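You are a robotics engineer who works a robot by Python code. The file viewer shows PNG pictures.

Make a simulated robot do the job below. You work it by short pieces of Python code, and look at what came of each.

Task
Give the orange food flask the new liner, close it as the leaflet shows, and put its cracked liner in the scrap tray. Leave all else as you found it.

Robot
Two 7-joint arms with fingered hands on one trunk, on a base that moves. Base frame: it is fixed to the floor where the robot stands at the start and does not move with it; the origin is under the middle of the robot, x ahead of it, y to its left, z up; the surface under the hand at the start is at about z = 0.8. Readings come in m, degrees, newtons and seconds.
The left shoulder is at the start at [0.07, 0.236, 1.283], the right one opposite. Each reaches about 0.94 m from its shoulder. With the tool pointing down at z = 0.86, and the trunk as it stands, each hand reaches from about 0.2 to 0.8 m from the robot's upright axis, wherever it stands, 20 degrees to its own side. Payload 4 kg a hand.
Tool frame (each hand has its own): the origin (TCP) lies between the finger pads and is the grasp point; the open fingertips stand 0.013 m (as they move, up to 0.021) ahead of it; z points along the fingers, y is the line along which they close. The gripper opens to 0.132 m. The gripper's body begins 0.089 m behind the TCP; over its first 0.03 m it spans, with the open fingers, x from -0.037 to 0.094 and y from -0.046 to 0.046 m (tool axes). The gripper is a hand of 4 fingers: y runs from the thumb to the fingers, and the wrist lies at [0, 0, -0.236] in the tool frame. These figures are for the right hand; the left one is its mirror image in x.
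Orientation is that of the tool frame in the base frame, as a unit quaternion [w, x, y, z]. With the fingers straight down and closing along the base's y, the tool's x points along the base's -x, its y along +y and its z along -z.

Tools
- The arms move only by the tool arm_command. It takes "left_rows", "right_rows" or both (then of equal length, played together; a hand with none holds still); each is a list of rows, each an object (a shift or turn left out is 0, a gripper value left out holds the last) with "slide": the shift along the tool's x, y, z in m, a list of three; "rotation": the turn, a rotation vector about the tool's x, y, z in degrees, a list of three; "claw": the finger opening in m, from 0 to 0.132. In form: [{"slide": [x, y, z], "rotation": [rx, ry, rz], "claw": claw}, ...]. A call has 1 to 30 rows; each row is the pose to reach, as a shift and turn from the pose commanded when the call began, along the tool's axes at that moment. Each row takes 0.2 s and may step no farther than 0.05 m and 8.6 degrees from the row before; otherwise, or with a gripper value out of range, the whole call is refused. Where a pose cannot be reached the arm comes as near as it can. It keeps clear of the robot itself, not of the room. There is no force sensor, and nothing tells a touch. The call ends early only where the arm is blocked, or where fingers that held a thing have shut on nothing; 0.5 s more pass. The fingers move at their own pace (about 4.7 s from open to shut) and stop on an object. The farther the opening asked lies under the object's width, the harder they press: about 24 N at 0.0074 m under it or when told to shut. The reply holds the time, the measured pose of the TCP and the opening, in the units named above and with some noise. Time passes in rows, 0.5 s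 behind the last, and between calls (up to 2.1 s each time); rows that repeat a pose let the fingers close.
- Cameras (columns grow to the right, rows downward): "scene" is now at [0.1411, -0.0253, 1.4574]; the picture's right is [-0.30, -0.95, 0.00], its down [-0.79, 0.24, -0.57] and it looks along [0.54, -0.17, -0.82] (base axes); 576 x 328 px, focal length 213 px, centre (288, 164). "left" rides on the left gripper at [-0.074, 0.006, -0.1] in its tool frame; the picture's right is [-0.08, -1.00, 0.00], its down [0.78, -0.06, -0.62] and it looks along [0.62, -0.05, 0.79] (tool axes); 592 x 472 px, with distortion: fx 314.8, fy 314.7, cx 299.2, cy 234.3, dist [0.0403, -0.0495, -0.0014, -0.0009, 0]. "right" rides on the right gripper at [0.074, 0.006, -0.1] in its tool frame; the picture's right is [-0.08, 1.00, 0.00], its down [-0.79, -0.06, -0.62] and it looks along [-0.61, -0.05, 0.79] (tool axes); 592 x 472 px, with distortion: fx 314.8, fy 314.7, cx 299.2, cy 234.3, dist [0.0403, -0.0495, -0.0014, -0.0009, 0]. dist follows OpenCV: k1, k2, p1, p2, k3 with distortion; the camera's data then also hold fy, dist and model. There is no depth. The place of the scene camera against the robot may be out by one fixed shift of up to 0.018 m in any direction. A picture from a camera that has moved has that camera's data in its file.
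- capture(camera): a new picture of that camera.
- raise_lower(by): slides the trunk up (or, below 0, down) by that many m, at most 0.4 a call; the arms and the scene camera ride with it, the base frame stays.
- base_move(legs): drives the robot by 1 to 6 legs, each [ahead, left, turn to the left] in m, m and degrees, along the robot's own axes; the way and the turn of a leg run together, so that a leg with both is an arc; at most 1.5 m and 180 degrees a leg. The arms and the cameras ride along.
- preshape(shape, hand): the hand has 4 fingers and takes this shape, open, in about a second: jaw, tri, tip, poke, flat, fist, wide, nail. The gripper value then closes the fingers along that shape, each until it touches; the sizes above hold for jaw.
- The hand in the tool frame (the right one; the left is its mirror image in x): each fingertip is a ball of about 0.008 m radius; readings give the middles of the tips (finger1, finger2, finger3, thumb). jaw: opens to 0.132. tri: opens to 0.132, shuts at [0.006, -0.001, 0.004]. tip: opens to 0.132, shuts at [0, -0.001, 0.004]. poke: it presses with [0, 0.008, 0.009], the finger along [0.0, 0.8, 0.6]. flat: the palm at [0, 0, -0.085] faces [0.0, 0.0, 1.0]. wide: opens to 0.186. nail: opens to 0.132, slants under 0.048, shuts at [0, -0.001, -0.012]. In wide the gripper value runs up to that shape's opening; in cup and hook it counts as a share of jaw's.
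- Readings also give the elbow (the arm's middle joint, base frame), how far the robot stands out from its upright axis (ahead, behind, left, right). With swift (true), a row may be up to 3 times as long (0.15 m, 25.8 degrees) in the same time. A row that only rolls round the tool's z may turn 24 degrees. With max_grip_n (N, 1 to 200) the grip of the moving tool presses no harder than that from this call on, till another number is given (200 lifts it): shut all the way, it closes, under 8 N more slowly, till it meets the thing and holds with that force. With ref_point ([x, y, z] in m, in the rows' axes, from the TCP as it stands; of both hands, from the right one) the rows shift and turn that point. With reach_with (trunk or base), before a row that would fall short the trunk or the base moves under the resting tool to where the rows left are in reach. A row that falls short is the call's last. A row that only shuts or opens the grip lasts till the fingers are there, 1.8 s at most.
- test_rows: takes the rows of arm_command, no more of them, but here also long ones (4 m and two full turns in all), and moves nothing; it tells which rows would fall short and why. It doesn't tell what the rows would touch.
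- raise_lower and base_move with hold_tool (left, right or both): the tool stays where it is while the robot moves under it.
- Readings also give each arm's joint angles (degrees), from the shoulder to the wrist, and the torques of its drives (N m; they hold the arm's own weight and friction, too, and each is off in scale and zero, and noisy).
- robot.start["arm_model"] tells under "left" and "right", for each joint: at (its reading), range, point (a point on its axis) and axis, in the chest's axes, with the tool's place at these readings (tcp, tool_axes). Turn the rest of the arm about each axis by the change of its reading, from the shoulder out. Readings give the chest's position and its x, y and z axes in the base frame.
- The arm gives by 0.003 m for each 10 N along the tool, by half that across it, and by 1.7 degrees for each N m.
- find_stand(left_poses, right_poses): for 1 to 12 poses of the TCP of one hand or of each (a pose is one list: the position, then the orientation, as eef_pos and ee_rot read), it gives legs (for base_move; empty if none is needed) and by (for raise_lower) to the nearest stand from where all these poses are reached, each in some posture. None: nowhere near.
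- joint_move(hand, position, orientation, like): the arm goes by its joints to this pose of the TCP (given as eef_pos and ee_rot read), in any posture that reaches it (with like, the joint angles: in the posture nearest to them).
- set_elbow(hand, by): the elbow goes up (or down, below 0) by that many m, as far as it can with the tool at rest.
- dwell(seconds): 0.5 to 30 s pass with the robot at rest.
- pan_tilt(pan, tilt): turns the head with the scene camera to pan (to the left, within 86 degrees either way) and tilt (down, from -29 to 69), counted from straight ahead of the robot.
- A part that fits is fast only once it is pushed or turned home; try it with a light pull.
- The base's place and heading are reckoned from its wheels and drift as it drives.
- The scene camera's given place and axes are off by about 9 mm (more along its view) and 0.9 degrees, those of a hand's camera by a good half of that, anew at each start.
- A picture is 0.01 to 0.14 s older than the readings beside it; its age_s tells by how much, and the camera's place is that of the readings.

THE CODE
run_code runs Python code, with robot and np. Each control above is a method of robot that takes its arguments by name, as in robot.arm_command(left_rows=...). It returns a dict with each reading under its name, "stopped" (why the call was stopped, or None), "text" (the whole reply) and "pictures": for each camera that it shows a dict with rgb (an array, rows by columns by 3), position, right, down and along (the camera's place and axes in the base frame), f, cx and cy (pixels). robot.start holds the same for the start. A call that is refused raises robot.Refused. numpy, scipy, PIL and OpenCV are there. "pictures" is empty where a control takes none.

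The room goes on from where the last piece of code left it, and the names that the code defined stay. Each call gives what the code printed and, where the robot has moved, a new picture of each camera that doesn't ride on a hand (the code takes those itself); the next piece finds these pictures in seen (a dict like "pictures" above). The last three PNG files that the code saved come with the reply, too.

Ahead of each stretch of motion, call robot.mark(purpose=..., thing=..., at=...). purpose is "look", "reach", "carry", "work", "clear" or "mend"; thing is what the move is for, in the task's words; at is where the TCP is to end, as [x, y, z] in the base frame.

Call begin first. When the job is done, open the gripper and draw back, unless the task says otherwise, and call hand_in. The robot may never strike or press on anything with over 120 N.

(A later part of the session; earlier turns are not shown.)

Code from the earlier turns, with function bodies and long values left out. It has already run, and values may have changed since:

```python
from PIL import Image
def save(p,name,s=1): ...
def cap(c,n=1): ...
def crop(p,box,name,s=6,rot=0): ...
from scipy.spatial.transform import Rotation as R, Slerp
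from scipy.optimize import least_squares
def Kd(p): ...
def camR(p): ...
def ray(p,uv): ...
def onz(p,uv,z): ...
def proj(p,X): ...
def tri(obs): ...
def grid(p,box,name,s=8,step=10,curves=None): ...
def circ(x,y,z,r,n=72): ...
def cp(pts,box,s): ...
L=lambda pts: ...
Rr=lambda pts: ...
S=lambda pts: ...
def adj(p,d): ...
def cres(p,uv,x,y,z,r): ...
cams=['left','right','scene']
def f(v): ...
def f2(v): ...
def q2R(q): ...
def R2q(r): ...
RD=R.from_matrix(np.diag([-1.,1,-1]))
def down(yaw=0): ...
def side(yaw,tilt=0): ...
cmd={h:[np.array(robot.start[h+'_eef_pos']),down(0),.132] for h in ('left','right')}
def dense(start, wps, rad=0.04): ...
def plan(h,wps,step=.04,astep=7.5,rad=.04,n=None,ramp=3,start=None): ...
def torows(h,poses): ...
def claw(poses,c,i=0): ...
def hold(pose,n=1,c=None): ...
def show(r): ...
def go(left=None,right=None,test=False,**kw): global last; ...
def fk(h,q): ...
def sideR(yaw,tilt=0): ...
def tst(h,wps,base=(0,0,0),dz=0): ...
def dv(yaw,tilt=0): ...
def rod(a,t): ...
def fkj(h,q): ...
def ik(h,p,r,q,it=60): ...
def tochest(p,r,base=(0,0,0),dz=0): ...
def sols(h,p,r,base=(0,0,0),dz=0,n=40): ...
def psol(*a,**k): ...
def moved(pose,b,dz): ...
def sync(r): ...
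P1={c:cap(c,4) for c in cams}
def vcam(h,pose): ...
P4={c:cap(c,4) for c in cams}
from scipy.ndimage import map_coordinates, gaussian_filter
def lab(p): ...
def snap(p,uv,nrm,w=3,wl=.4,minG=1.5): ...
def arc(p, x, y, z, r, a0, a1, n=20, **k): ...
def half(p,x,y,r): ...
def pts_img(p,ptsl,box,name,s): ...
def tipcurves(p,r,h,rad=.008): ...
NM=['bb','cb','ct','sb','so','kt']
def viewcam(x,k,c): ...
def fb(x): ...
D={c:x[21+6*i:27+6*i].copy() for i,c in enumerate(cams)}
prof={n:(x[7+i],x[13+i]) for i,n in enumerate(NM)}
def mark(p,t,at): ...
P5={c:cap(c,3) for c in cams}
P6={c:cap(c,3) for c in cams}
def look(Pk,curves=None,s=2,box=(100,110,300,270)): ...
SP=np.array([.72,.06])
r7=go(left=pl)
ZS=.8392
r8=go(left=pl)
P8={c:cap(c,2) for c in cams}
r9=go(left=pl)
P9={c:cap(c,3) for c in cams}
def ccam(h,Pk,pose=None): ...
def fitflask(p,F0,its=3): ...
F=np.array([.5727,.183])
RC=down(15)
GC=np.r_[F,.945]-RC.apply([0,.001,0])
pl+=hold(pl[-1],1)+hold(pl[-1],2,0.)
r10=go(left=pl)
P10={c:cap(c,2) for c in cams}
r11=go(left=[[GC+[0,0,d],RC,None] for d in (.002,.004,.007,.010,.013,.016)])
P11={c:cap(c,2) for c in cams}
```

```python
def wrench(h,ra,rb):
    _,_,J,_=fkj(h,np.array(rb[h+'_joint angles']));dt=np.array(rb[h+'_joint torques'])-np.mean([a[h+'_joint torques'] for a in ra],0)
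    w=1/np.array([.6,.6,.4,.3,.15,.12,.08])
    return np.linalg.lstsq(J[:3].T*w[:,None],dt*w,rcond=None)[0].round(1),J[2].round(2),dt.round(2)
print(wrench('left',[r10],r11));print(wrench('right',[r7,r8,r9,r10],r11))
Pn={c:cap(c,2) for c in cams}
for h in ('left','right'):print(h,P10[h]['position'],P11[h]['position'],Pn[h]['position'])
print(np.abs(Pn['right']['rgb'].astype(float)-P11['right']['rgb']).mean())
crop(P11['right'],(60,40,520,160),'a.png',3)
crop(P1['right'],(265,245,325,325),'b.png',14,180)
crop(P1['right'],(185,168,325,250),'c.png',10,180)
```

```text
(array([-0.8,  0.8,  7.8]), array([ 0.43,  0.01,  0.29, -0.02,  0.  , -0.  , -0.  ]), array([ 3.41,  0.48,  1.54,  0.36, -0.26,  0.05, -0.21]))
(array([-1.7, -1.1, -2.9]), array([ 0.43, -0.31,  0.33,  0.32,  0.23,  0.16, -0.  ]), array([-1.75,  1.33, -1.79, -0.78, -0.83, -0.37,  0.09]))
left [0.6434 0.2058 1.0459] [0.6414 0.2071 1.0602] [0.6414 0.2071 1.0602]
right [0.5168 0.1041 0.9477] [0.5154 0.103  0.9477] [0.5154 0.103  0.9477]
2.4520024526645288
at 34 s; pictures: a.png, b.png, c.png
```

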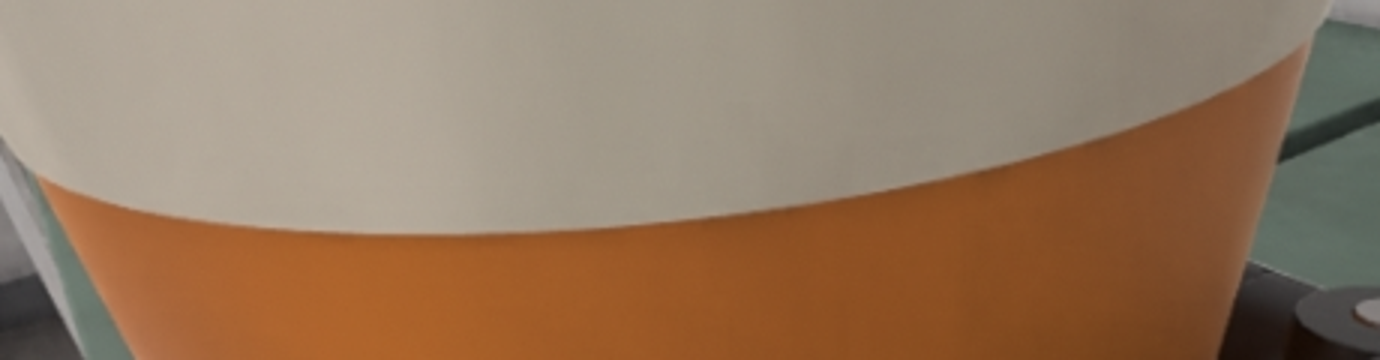

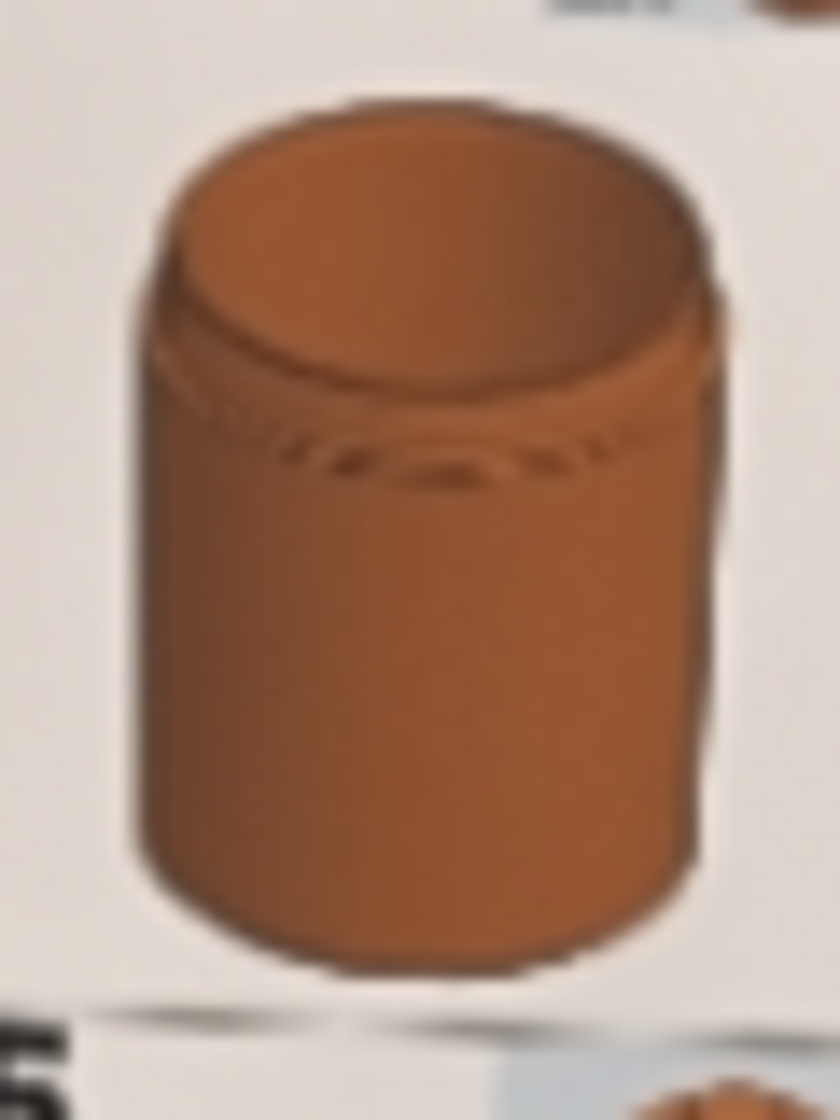

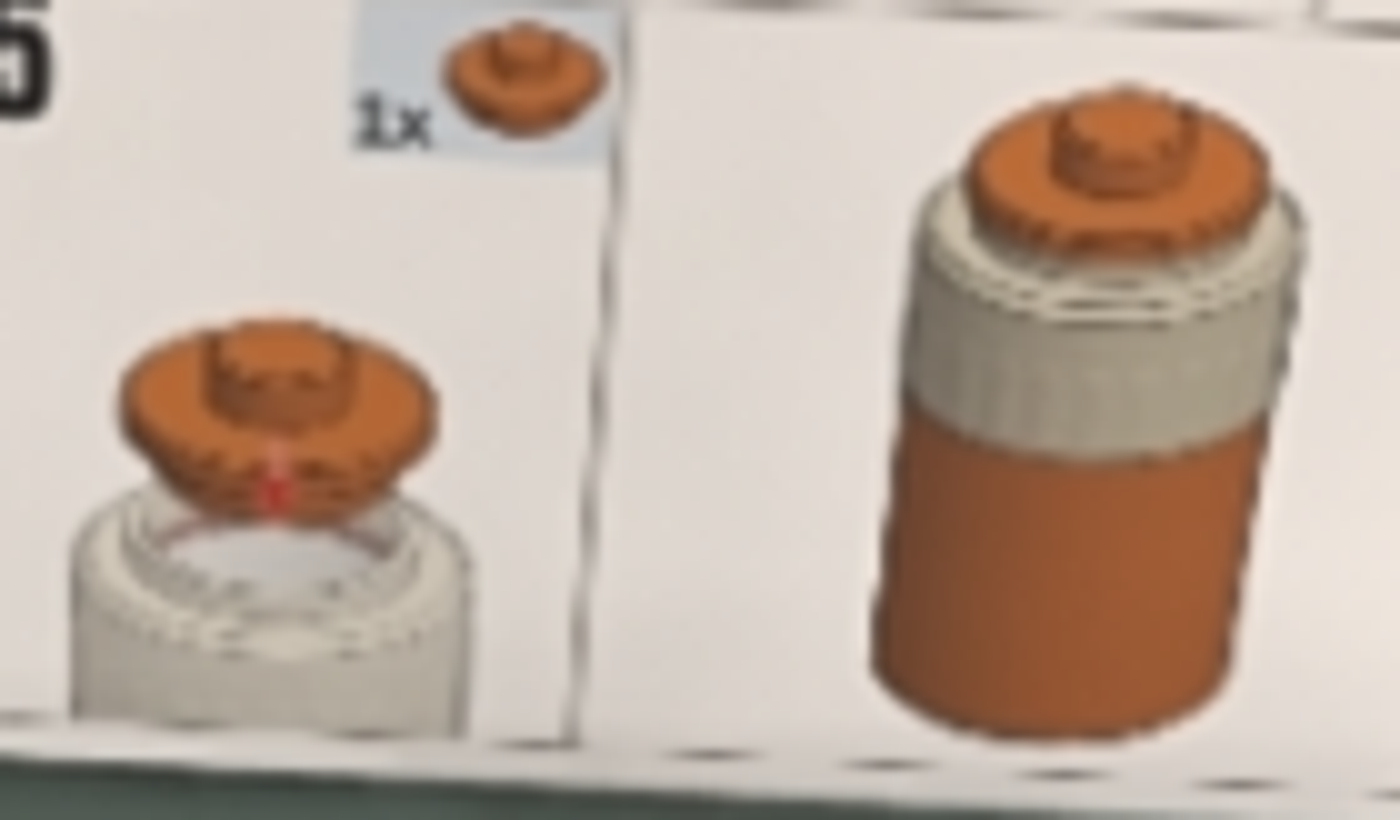

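```python
RS2=sideR(50,2);GB2=np.r_[F,.862]+dv(50,2)*.022
mark('mend','flask body',GB2)
pl=[[GC+[0,0,d],RC,None] for d in (.013,.009,.005,.002,.0005)]
c0=cmd['right']
pr=hold(c0,2,.12)+plan('right',[(GB2,RS2)],step=.01,ramp=1)
n=len(pr);pl+=hold(pl[-1],n-len(pl))
pr+=hold(pr[-1],1)+hold(pr[-1],3,0.)
r12=go(left=pl,right=pr);P12={c:cap(c,2) for c in cams}
look(P12)
```

```text
10 rows; 
t 37.6 stopped None chest [0.0795, 0.0351, 1.363]
left [0.574, 0.1818, 0.9443] err mm [ 1.  -0.2 -1.2] deg [ 0.1 -0.1  0.3] open 0.095
   q [95.1, 29.0, -116.4, 102.1, -65.7, -0.9, -92.8] tq [20.49, -0.57, 6.65, -0.2, -0.61, -0.18, 0.06]
   tips [[-0.0231, 0.0538, 0.0048], [-0.0002, 0.0577, 0.0059], [0.0225, 0.0541, 0.0049], [0.0002, -0.0559, 0.004]]
right [0.5856, 0.2002, 0.862] err mm [-1.2  0.4  0.8] deg [-0.1 -0.  -0.3] open 0.086
   q [32.0, 11.6, -102.7, 66.1, 44.6, 4.6, 139.2] tq [11.05, -3.0, 5.7, 4.27, 2.56, 0.65, -0.02]
   tips [[0.0237, 0.0502, 0.0051], [0.0, 0.0497, 0.0053], [-0.0232, 0.05, 0.0053], [0.0003, -0.0534, 0.0025]]
at 38 s; pictures: scene, a.png, b.png, c.png
```

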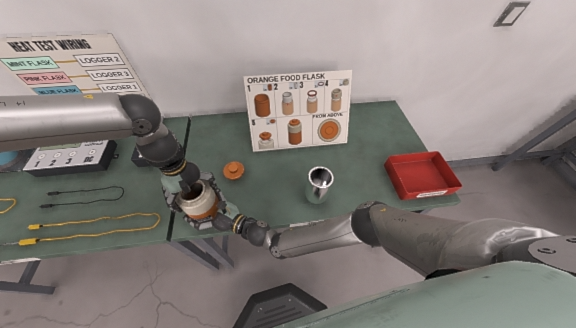

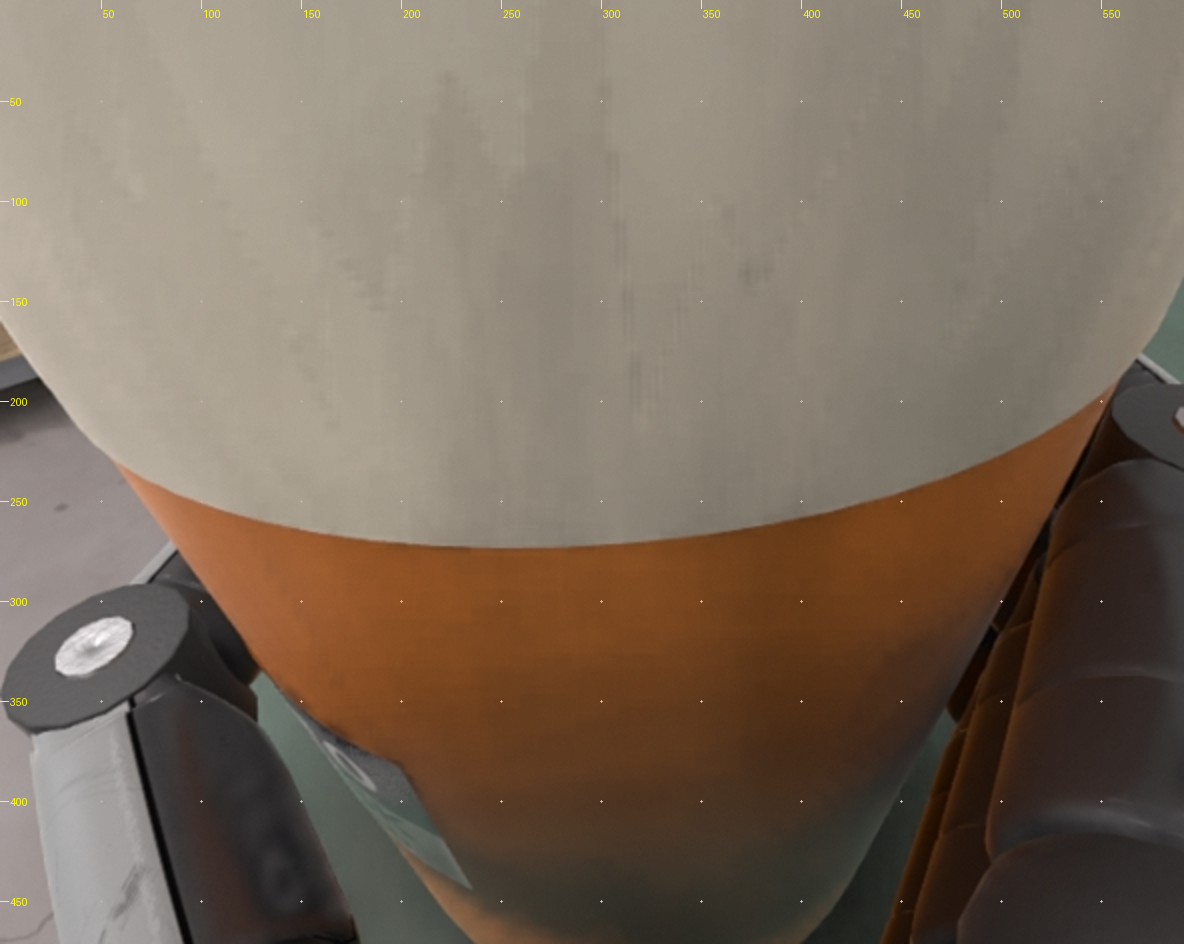

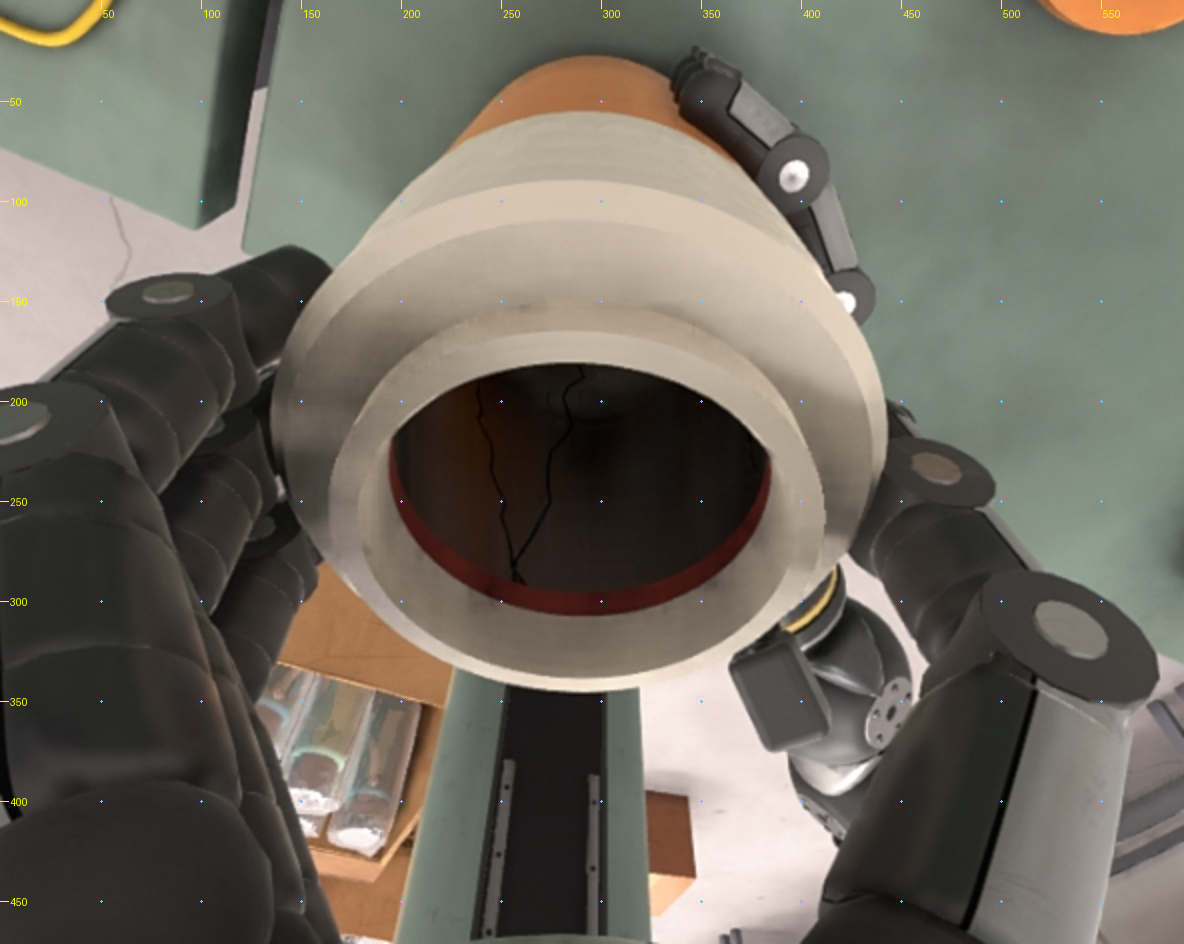

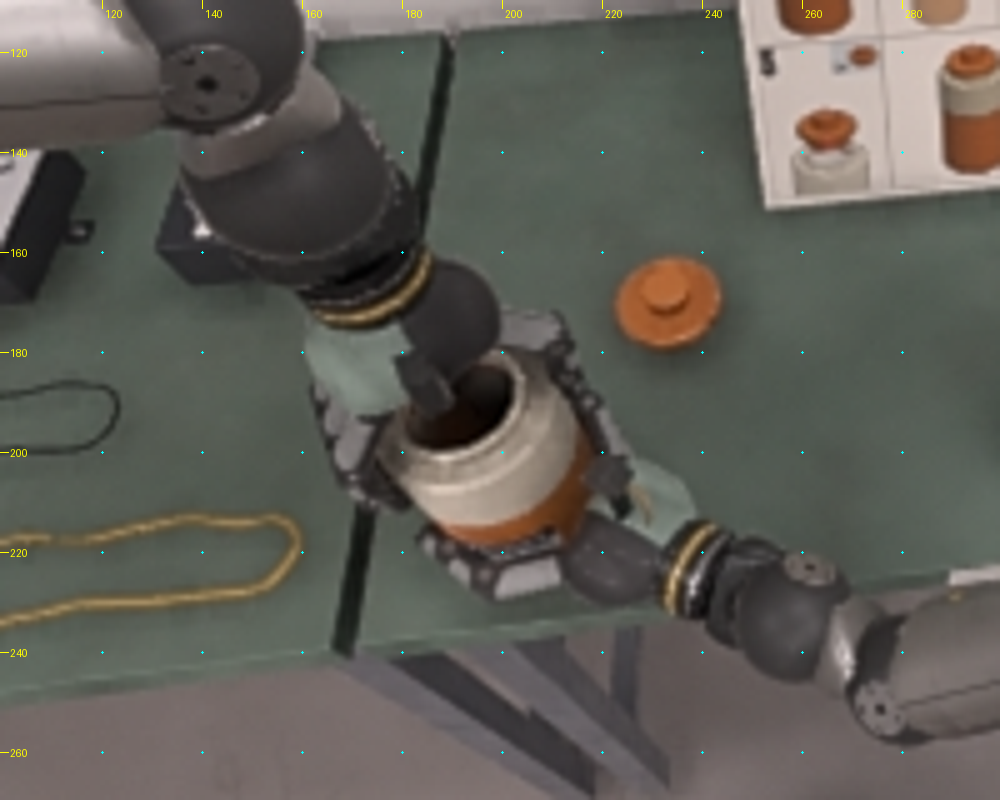

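```python
mark('work','collar of the flask',GC+[0,0,.02])
r13=go(left=[[GC+[0,0,d],RC,None] for d in (.004,.009,.015,.020)]);P13={c:cap(c,2) for c in cams}
print(wrench('left',[r10,r12],r13));print(wrench('right',[r12],r13))
look(P13)
```

```text
4 rows; 
t 38.9 stopped None chest [0.0799, 0.0351, 1.3629]
left [0.5738, 0.1827, 0.9557] err mm [ 0.8  0.7 -9.3] deg [ 0.  -0.2  0.3] open 0.0948
   q [96.1, 29.7, -115.8, 103.1, -66.6, -0.2, -92.6] tq [29.51, -0.62, 13.52, 1.38, -0.59, 0.81, 0.07]
   tips [[-0.0231, 0.0538, 0.0048], [-0.0002, 0.0577, 0.0059], [0.0227, 0.0533, 0.0055], [-0.0005, -0.0568, 0.0048]]
right [0.5878, 0.2006, 0.8705] err mm [1.  0.8 9.3] deg [ 0.3 -0.5 -0.3] open 0.0857
   q [32.6, 12.0, -102.8, 67.7, 44.8, 4.0, 138.6] tq [5.08, 3.84, 0.7, -1.24, -3.07, -2.59, 0.12]
   tips [[0.0237, 0.0502, 0.0051], [0.0, 0.0497, 0.0053], [-0.0232, 0.05, 0.0053], [0.0003, -0.0534, 0.0025]]
(array([-4. , -0.5, 24.4]), array([ 0.43,  0.01,  0.29, -0.02,  0.  , -0.  , -0.  ]), array([ 8.93,  0.35,  6.36,  1.32, -0.18,  0.86, -0.04]))
(array([  4.3,   6. , -21.9]), array([ 0.44, -0.34,  0.3 ,  0.32,  0.24,  0.15, -0.  ]), array([-5.97,  6.84, -5.  , -5.51, -5.63, -3.24,  0.14]))
at 39 s; pictures: scene, a.png, b.png, c.png
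```

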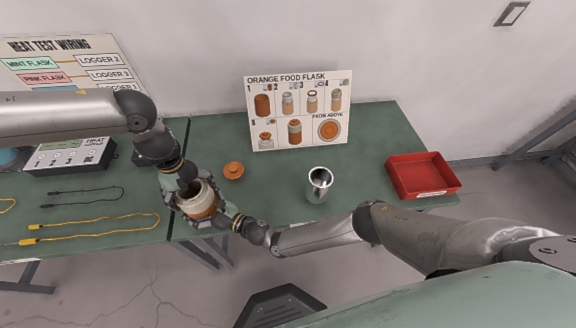

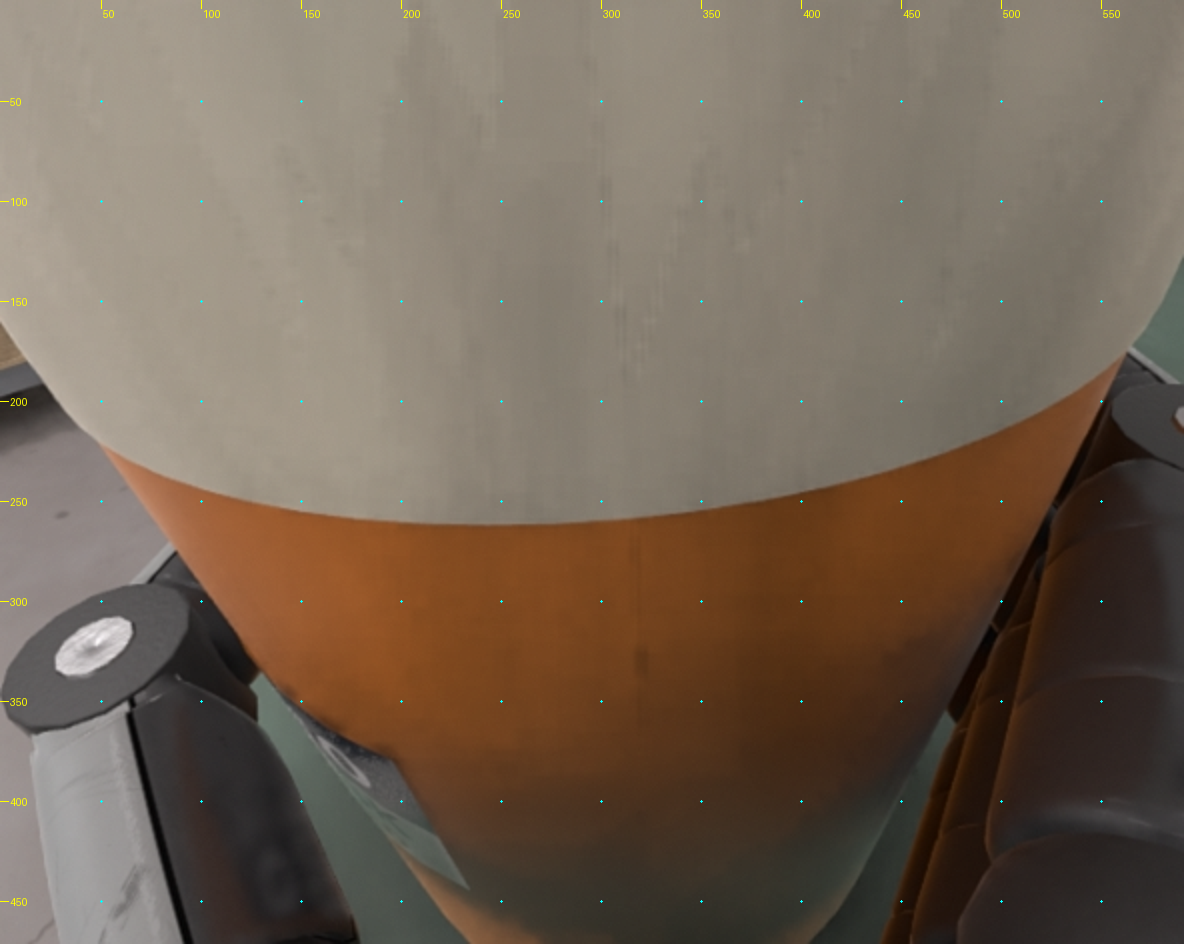

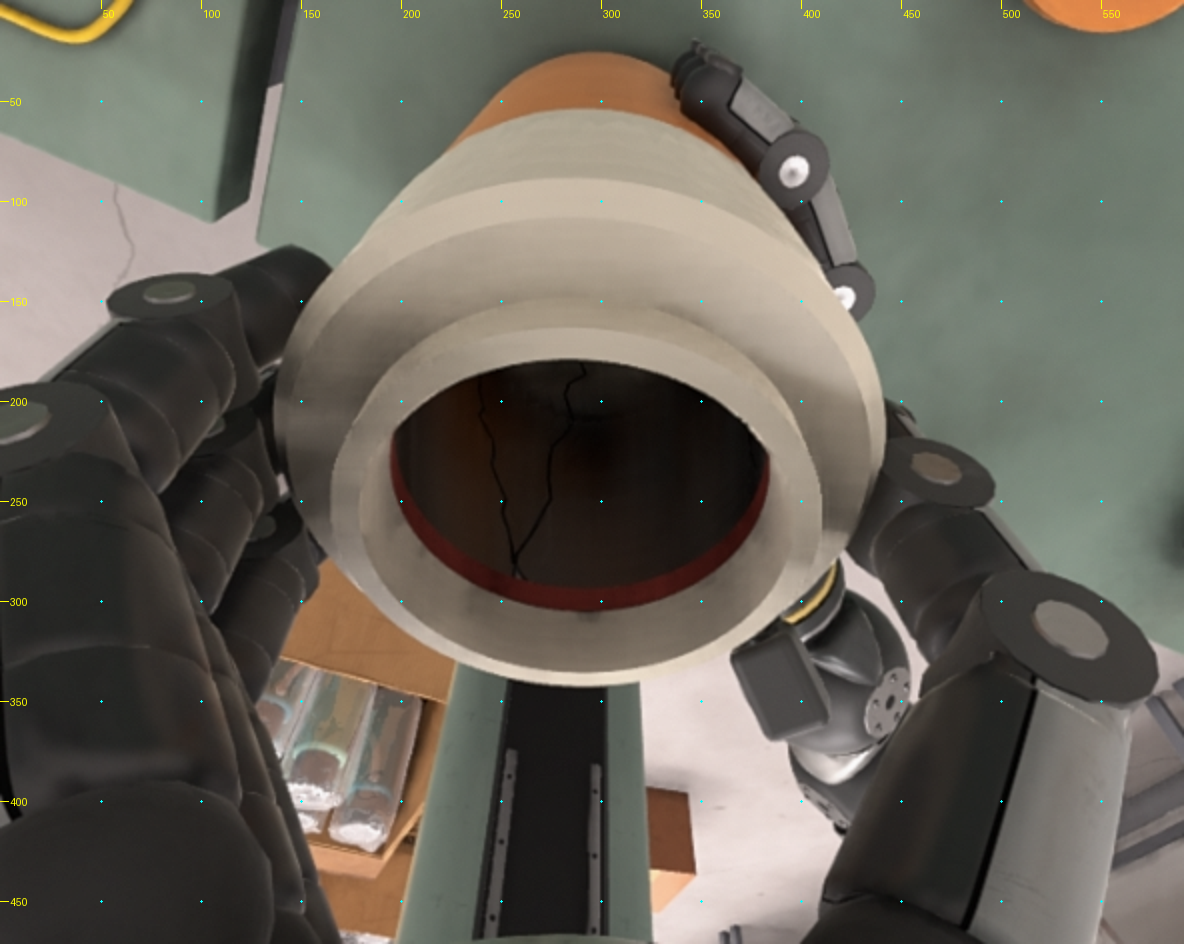

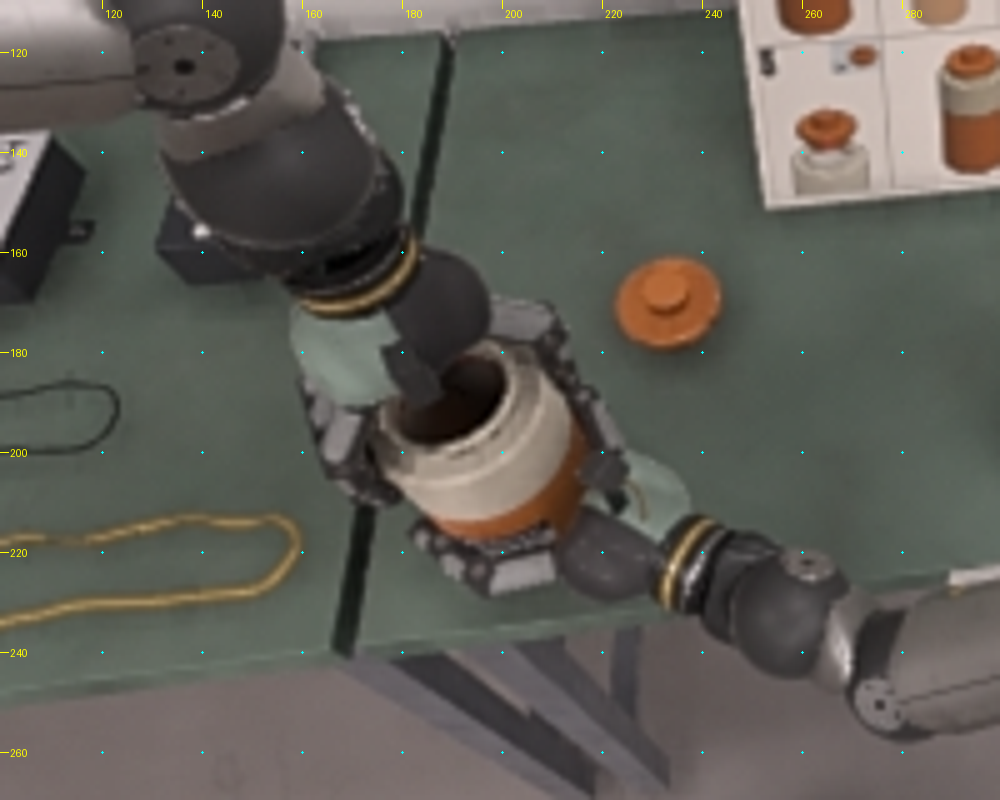

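```python
for h in ('left','right'):print(h,P12[h]['position'],P13[h]['position'])
def pair(pa_,pb_,box,name,s=4,g=1):
    a=np.concatenate([p['rgb'][box[1]:box[3],box[0]:box[2]] for p in (pa_,pb_)],1).astype(float)
    im=Image.fromarray((255*(a/255)**g).astype(np.uint8));im.resize((int(im.width*s),int(im.height*s)),Image.BICUBIC).save(name)
pair(P12['left'],P13['left'],(220,10,330,355),'a.png',4,.6)
pair(P12['right'],P13['right'],(120,240,260,460),'b.png',5)
for Pk in (P10,P11,P12,P13):
    print([snap(Pk['left'],np.array([[u,v_]],float),np.array([[0,1.]]),w=5,wl=1,minG=.3)[:,1].round(1) for u,v_ in [(297,27),(293,55),(290,90),(288,181),(292,295),(292,307),(292,338),(285,345)]])
```

```text
left [0.6423 0.2068 1.0466] [0.6431 0.2088 1.0571]
right [0.5286 0.1214 0.9406] [0.5282 0.1239 0.946 ]
[array([27.5]), array([55.1]), array([89.3]), array([180.8]), array([296.2]), array([307.5]), array([338.7]), array([345.5])]
[array([26.5]), array([54.8]), array([89.6]), array([180.9]), array([295.3]), array([307.3]), array([338.1]), array([344.8])]
[array([27.4]), array([55.1]), array([89.5]), array([180.9]), array([296.]), array([307.4]), array([338.7]), array([345.6])]
[array([25.6]), array([53.9]), array([88.5]), array([179.2]), array([293.6]), array([305.7]), array([342.9]), array([342.6])]
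at 39 s; pictures: a.png, b.png
```

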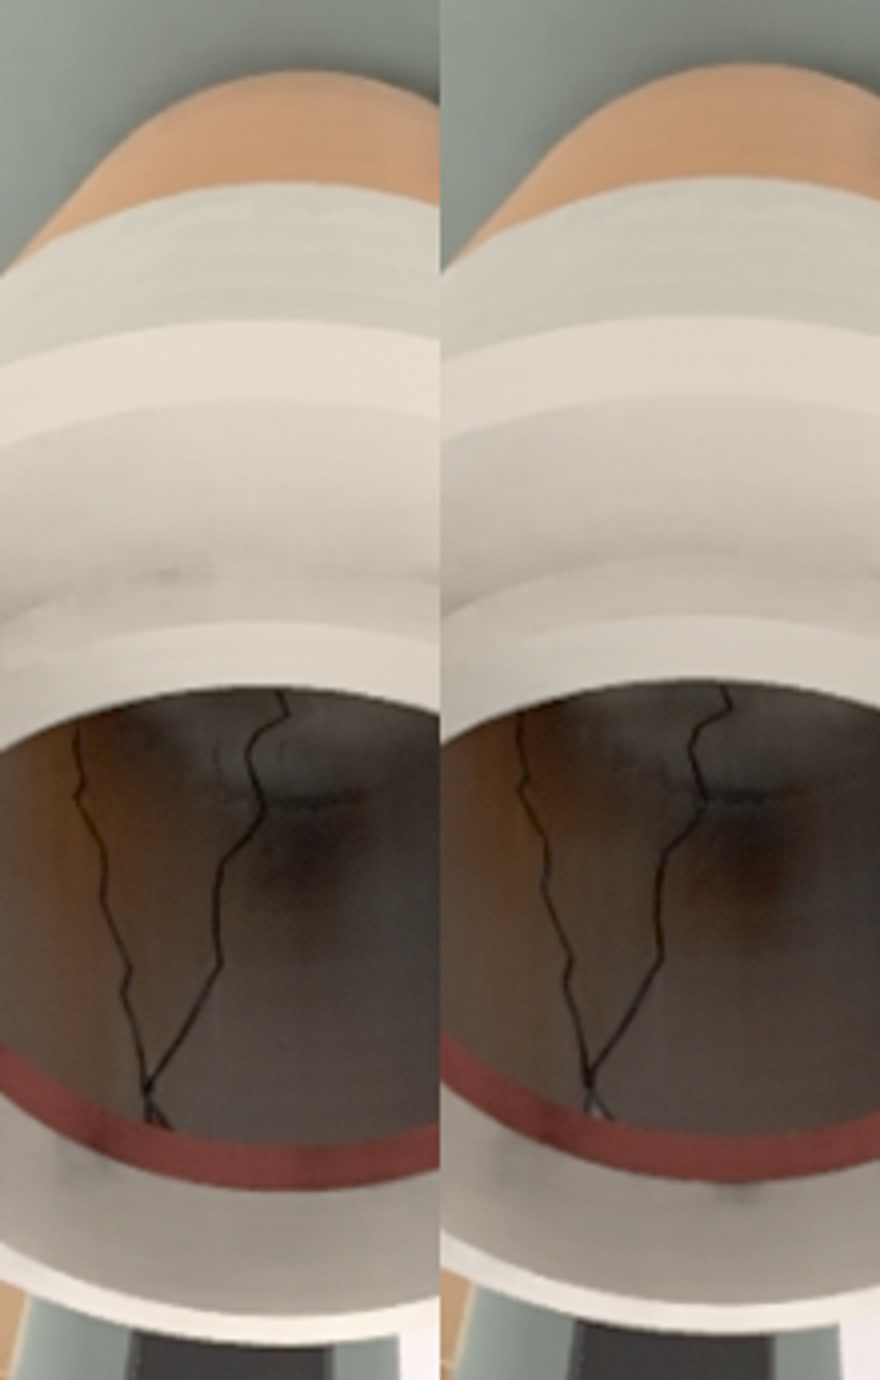

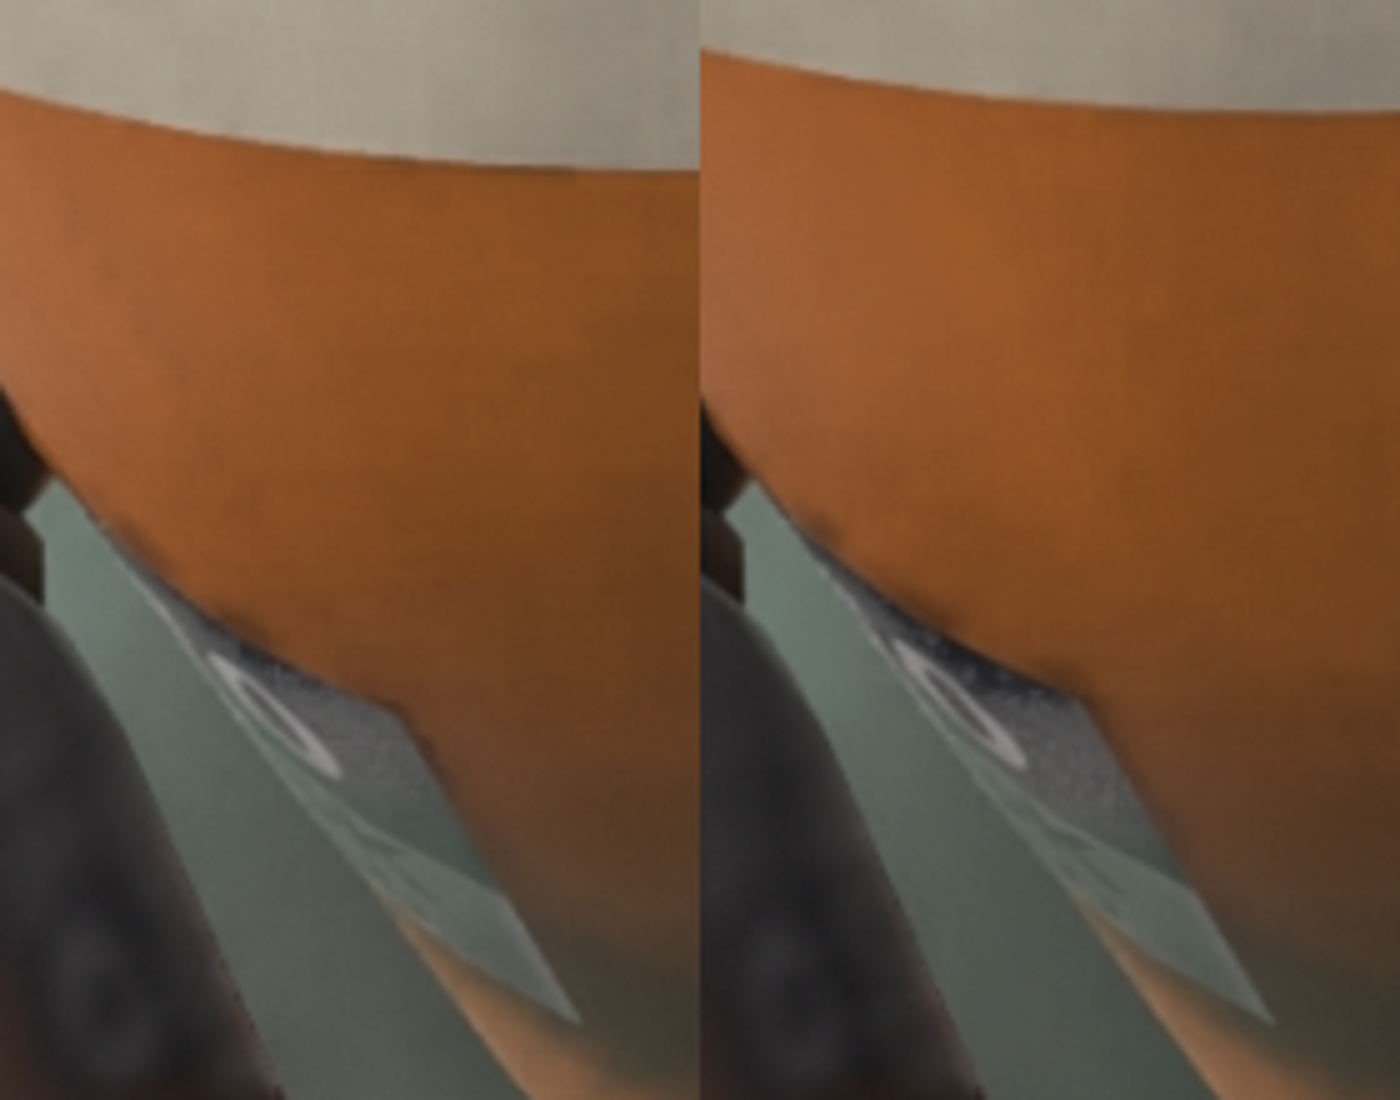

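```python
def colpose(yaw,dz): 
    Rr_=down(yaw);return [np.r_[F,.945+dz]-Rr_.apply([0,.001,0]),Rr_,None]
mark('work','collar of the flask',GC+[0,0,.007])
r14=go(left=[colpose(15,.014),colpose(16,.009),colpose(19,.007),colpose(23,.007),colpose(27,.007),colpose(29,.007)]);P14={c:cap(c,2) for c in cams}
print(wrench('left',[r10,r12],r14));print(wrench('right',[r12],r14))
look(P14)
```

```text
6 rows; 
t 40.4 stopped None chest [0.0799, 0.0352, 1.3629]
left [0.5747, 0.1814, 0.948] err mm [ 1.5 -0.7 -4. ] deg [-0.2 -0.3 -1.1] open 0.0948
   q [94.1, 30.0, -114.2, 102.4, -67.3, -1.6, -80.9] tq [24.18, -0.63, 10.78, -0.04, -0.23, 0.34, 0.76]
   tips [[-0.0231, 0.0538, 0.0048], [-0.0002, 0.0577, 0.0059], [0.0227, 0.0544, 0.0048], [-0.0007, -0.0562, 0.0041]]
right [0.5861, 0.199, 0.8645] err mm [-0.7 -0.8  3.3] deg [-0.1 -0.3  0.8] open 0.0864
   q [32.8, 12.2, -103.1, 66.7, 43.9, 5.4, 139.6] tq [9.82, -0.97, 4.52, 2.31, 1.03, -0.95, 0.11]
   tips [[0.0231, 0.0498, 0.0066], [0.0, 0.0497, 0.0053], [-0.0232, 0.05, 0.0053], [0.0003, -0.0534, 0.0025]]
(array([-1. , -0.9, 10.8]), array([ 0.43,  0.01,  0.29, -0.01,  0.  , -0.  ,  0.  ]), array([ 3.6 ,  0.34,  3.62, -0.1 ,  0.18,  0.4 ,  0.64]))
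(array([ 3.9,  2.7, -7.7]), array([ 0.44, -0.34,  0.31,  0.32,  0.24,  0.15, -0.  ]), array([-1.23,  2.03, -1.18, -1.96, -1.53, -1.6 ,  0.13]))
at 40 s; pictures: scene, a.png, b.png, c.png
```

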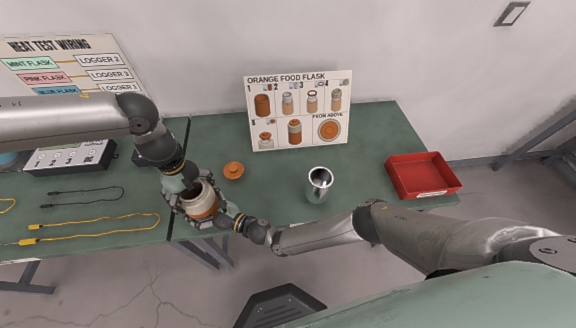

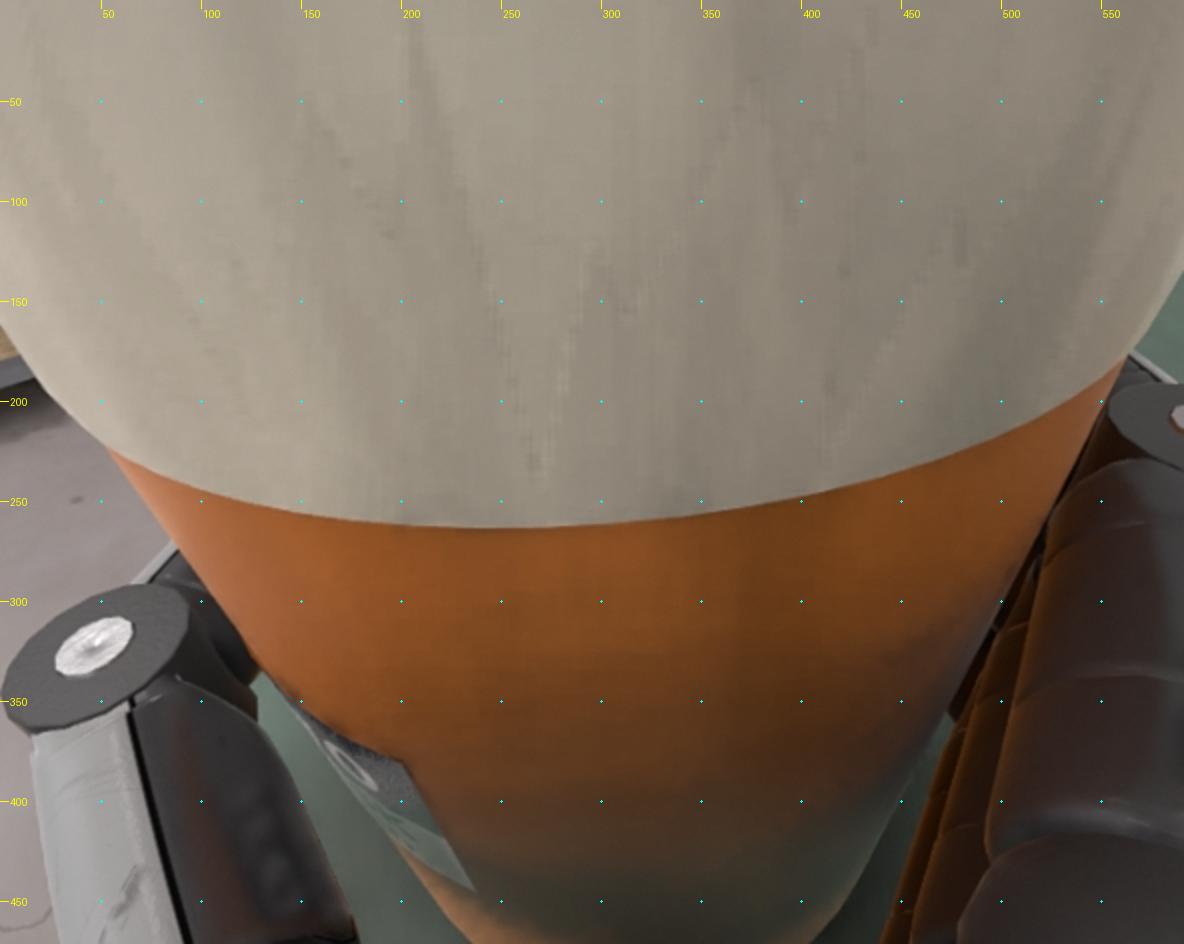

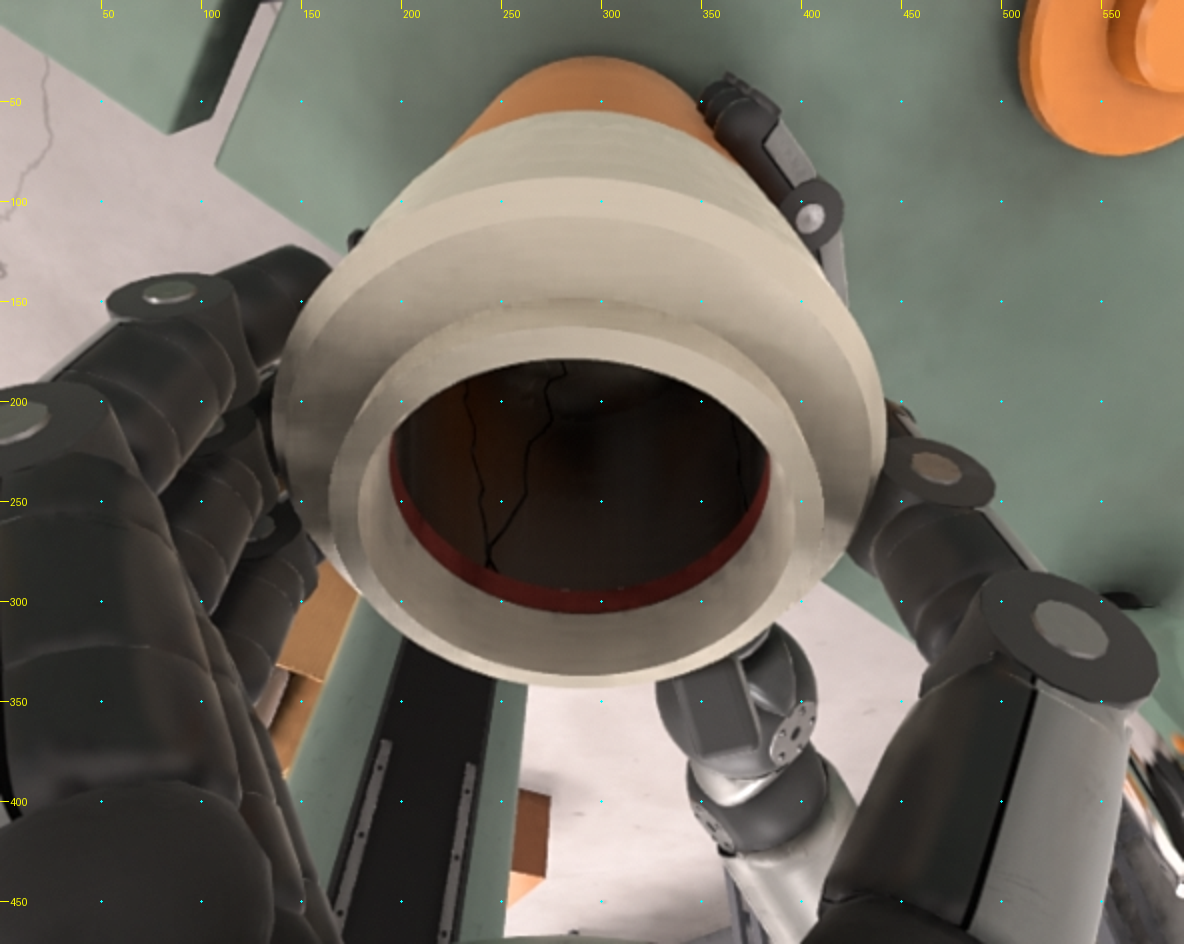

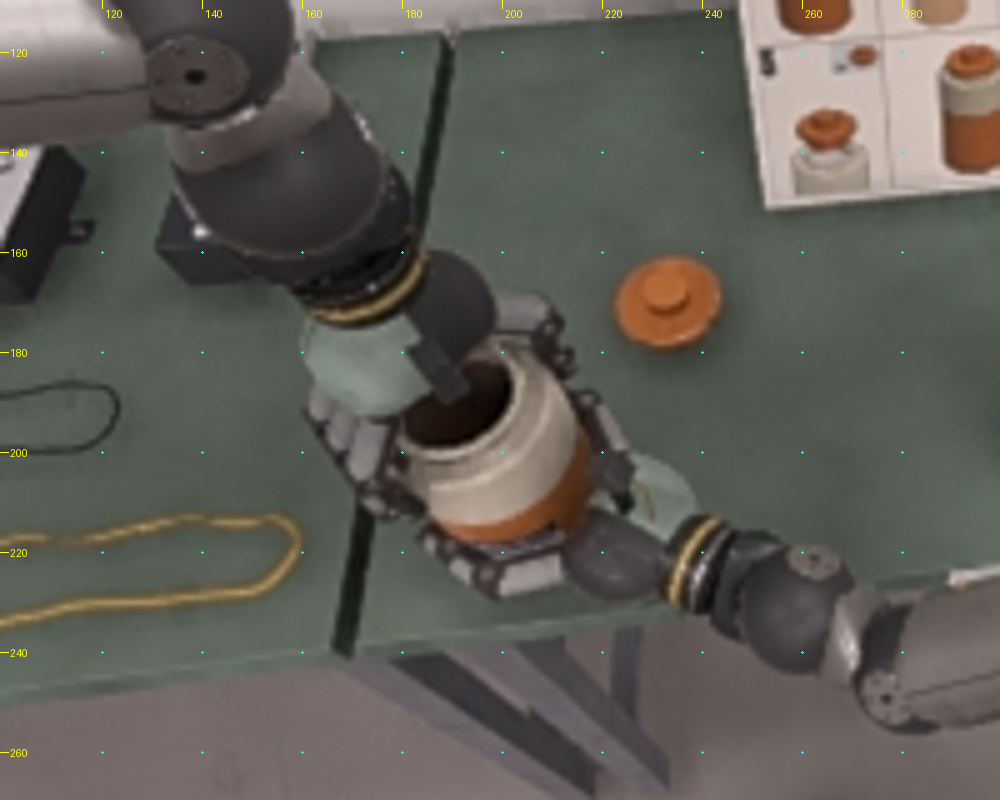

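```python
def enh(p,box,sig=12,k=8):
    g=p['rgb'].astype(float).mean(2);h=gaussian_filter(g,1)-gaussian_filter(g,sig)
    return np.clip(128+k*h,0,255).astype(np.uint8)[box[1]:box[3],box[0]:box[2]]
P14={c:cap(c,8) for c in cams}
Image.fromarray(np.concatenate([enh(p['right'],(0,0,592,300),25,14) for p in (P12,P13,P14)],0)).resize((1184,1800)).save('a.png')
Image.fromarray(np.concatenate([enh(p['left'],(130,50,450,350),6,12) for p in (P13,P14)],1)).resize((1920,900),Image.BICUBIC).save('b.png')
import matplotlib;matplotlib.use('Agg');import matplotlib.pyplot as plt
fig,ax=plt.subplots(2,1,figsize=(14,8))
for nm,Pk in (('12',P12),('13',P13),('14',P14)):
    a=lab(Pk['right'])[...,1];us=np.arange(70,540);e=[]
    for u in us:
        col=a[150:290,u];th=(col[:5].mean()+col[-5:].mean())/2;i=np.argmax(col>th);e.append(150+i-1+(th-col[i-1])/(col[i]-col[i-1]))
    e=np.array(e);ax[0].plot(us,gaussian_filter(e-np.polyval(np.polyfit(us,e,6),us),3),label=nm);ax[1].plot(us,-e)
ax[0].legend();fig.savefig('c.png')
for h in ('left','right'):print(h,P14[h]['position'],(R.from_matrix(camR(P14[h]))*R.from_matrix(camR(vcam(h,cmd[h]))).inv()).as_rotvec(degrees=True),P14[h]['position']-vcam(h,cmd[h])['position'])
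```

```text
Traceback (most recent call last):
  File "code30", line 7, in <module>
    import matplotlib;matplotlib.use('Agg');import matplotlib.pyplot as plt
    ^^^^^^^^^^^^^^^^^
ModuleNotFoundError: No module named 'matplotlib'
at 40 s; pictures: a.png, b.png
```

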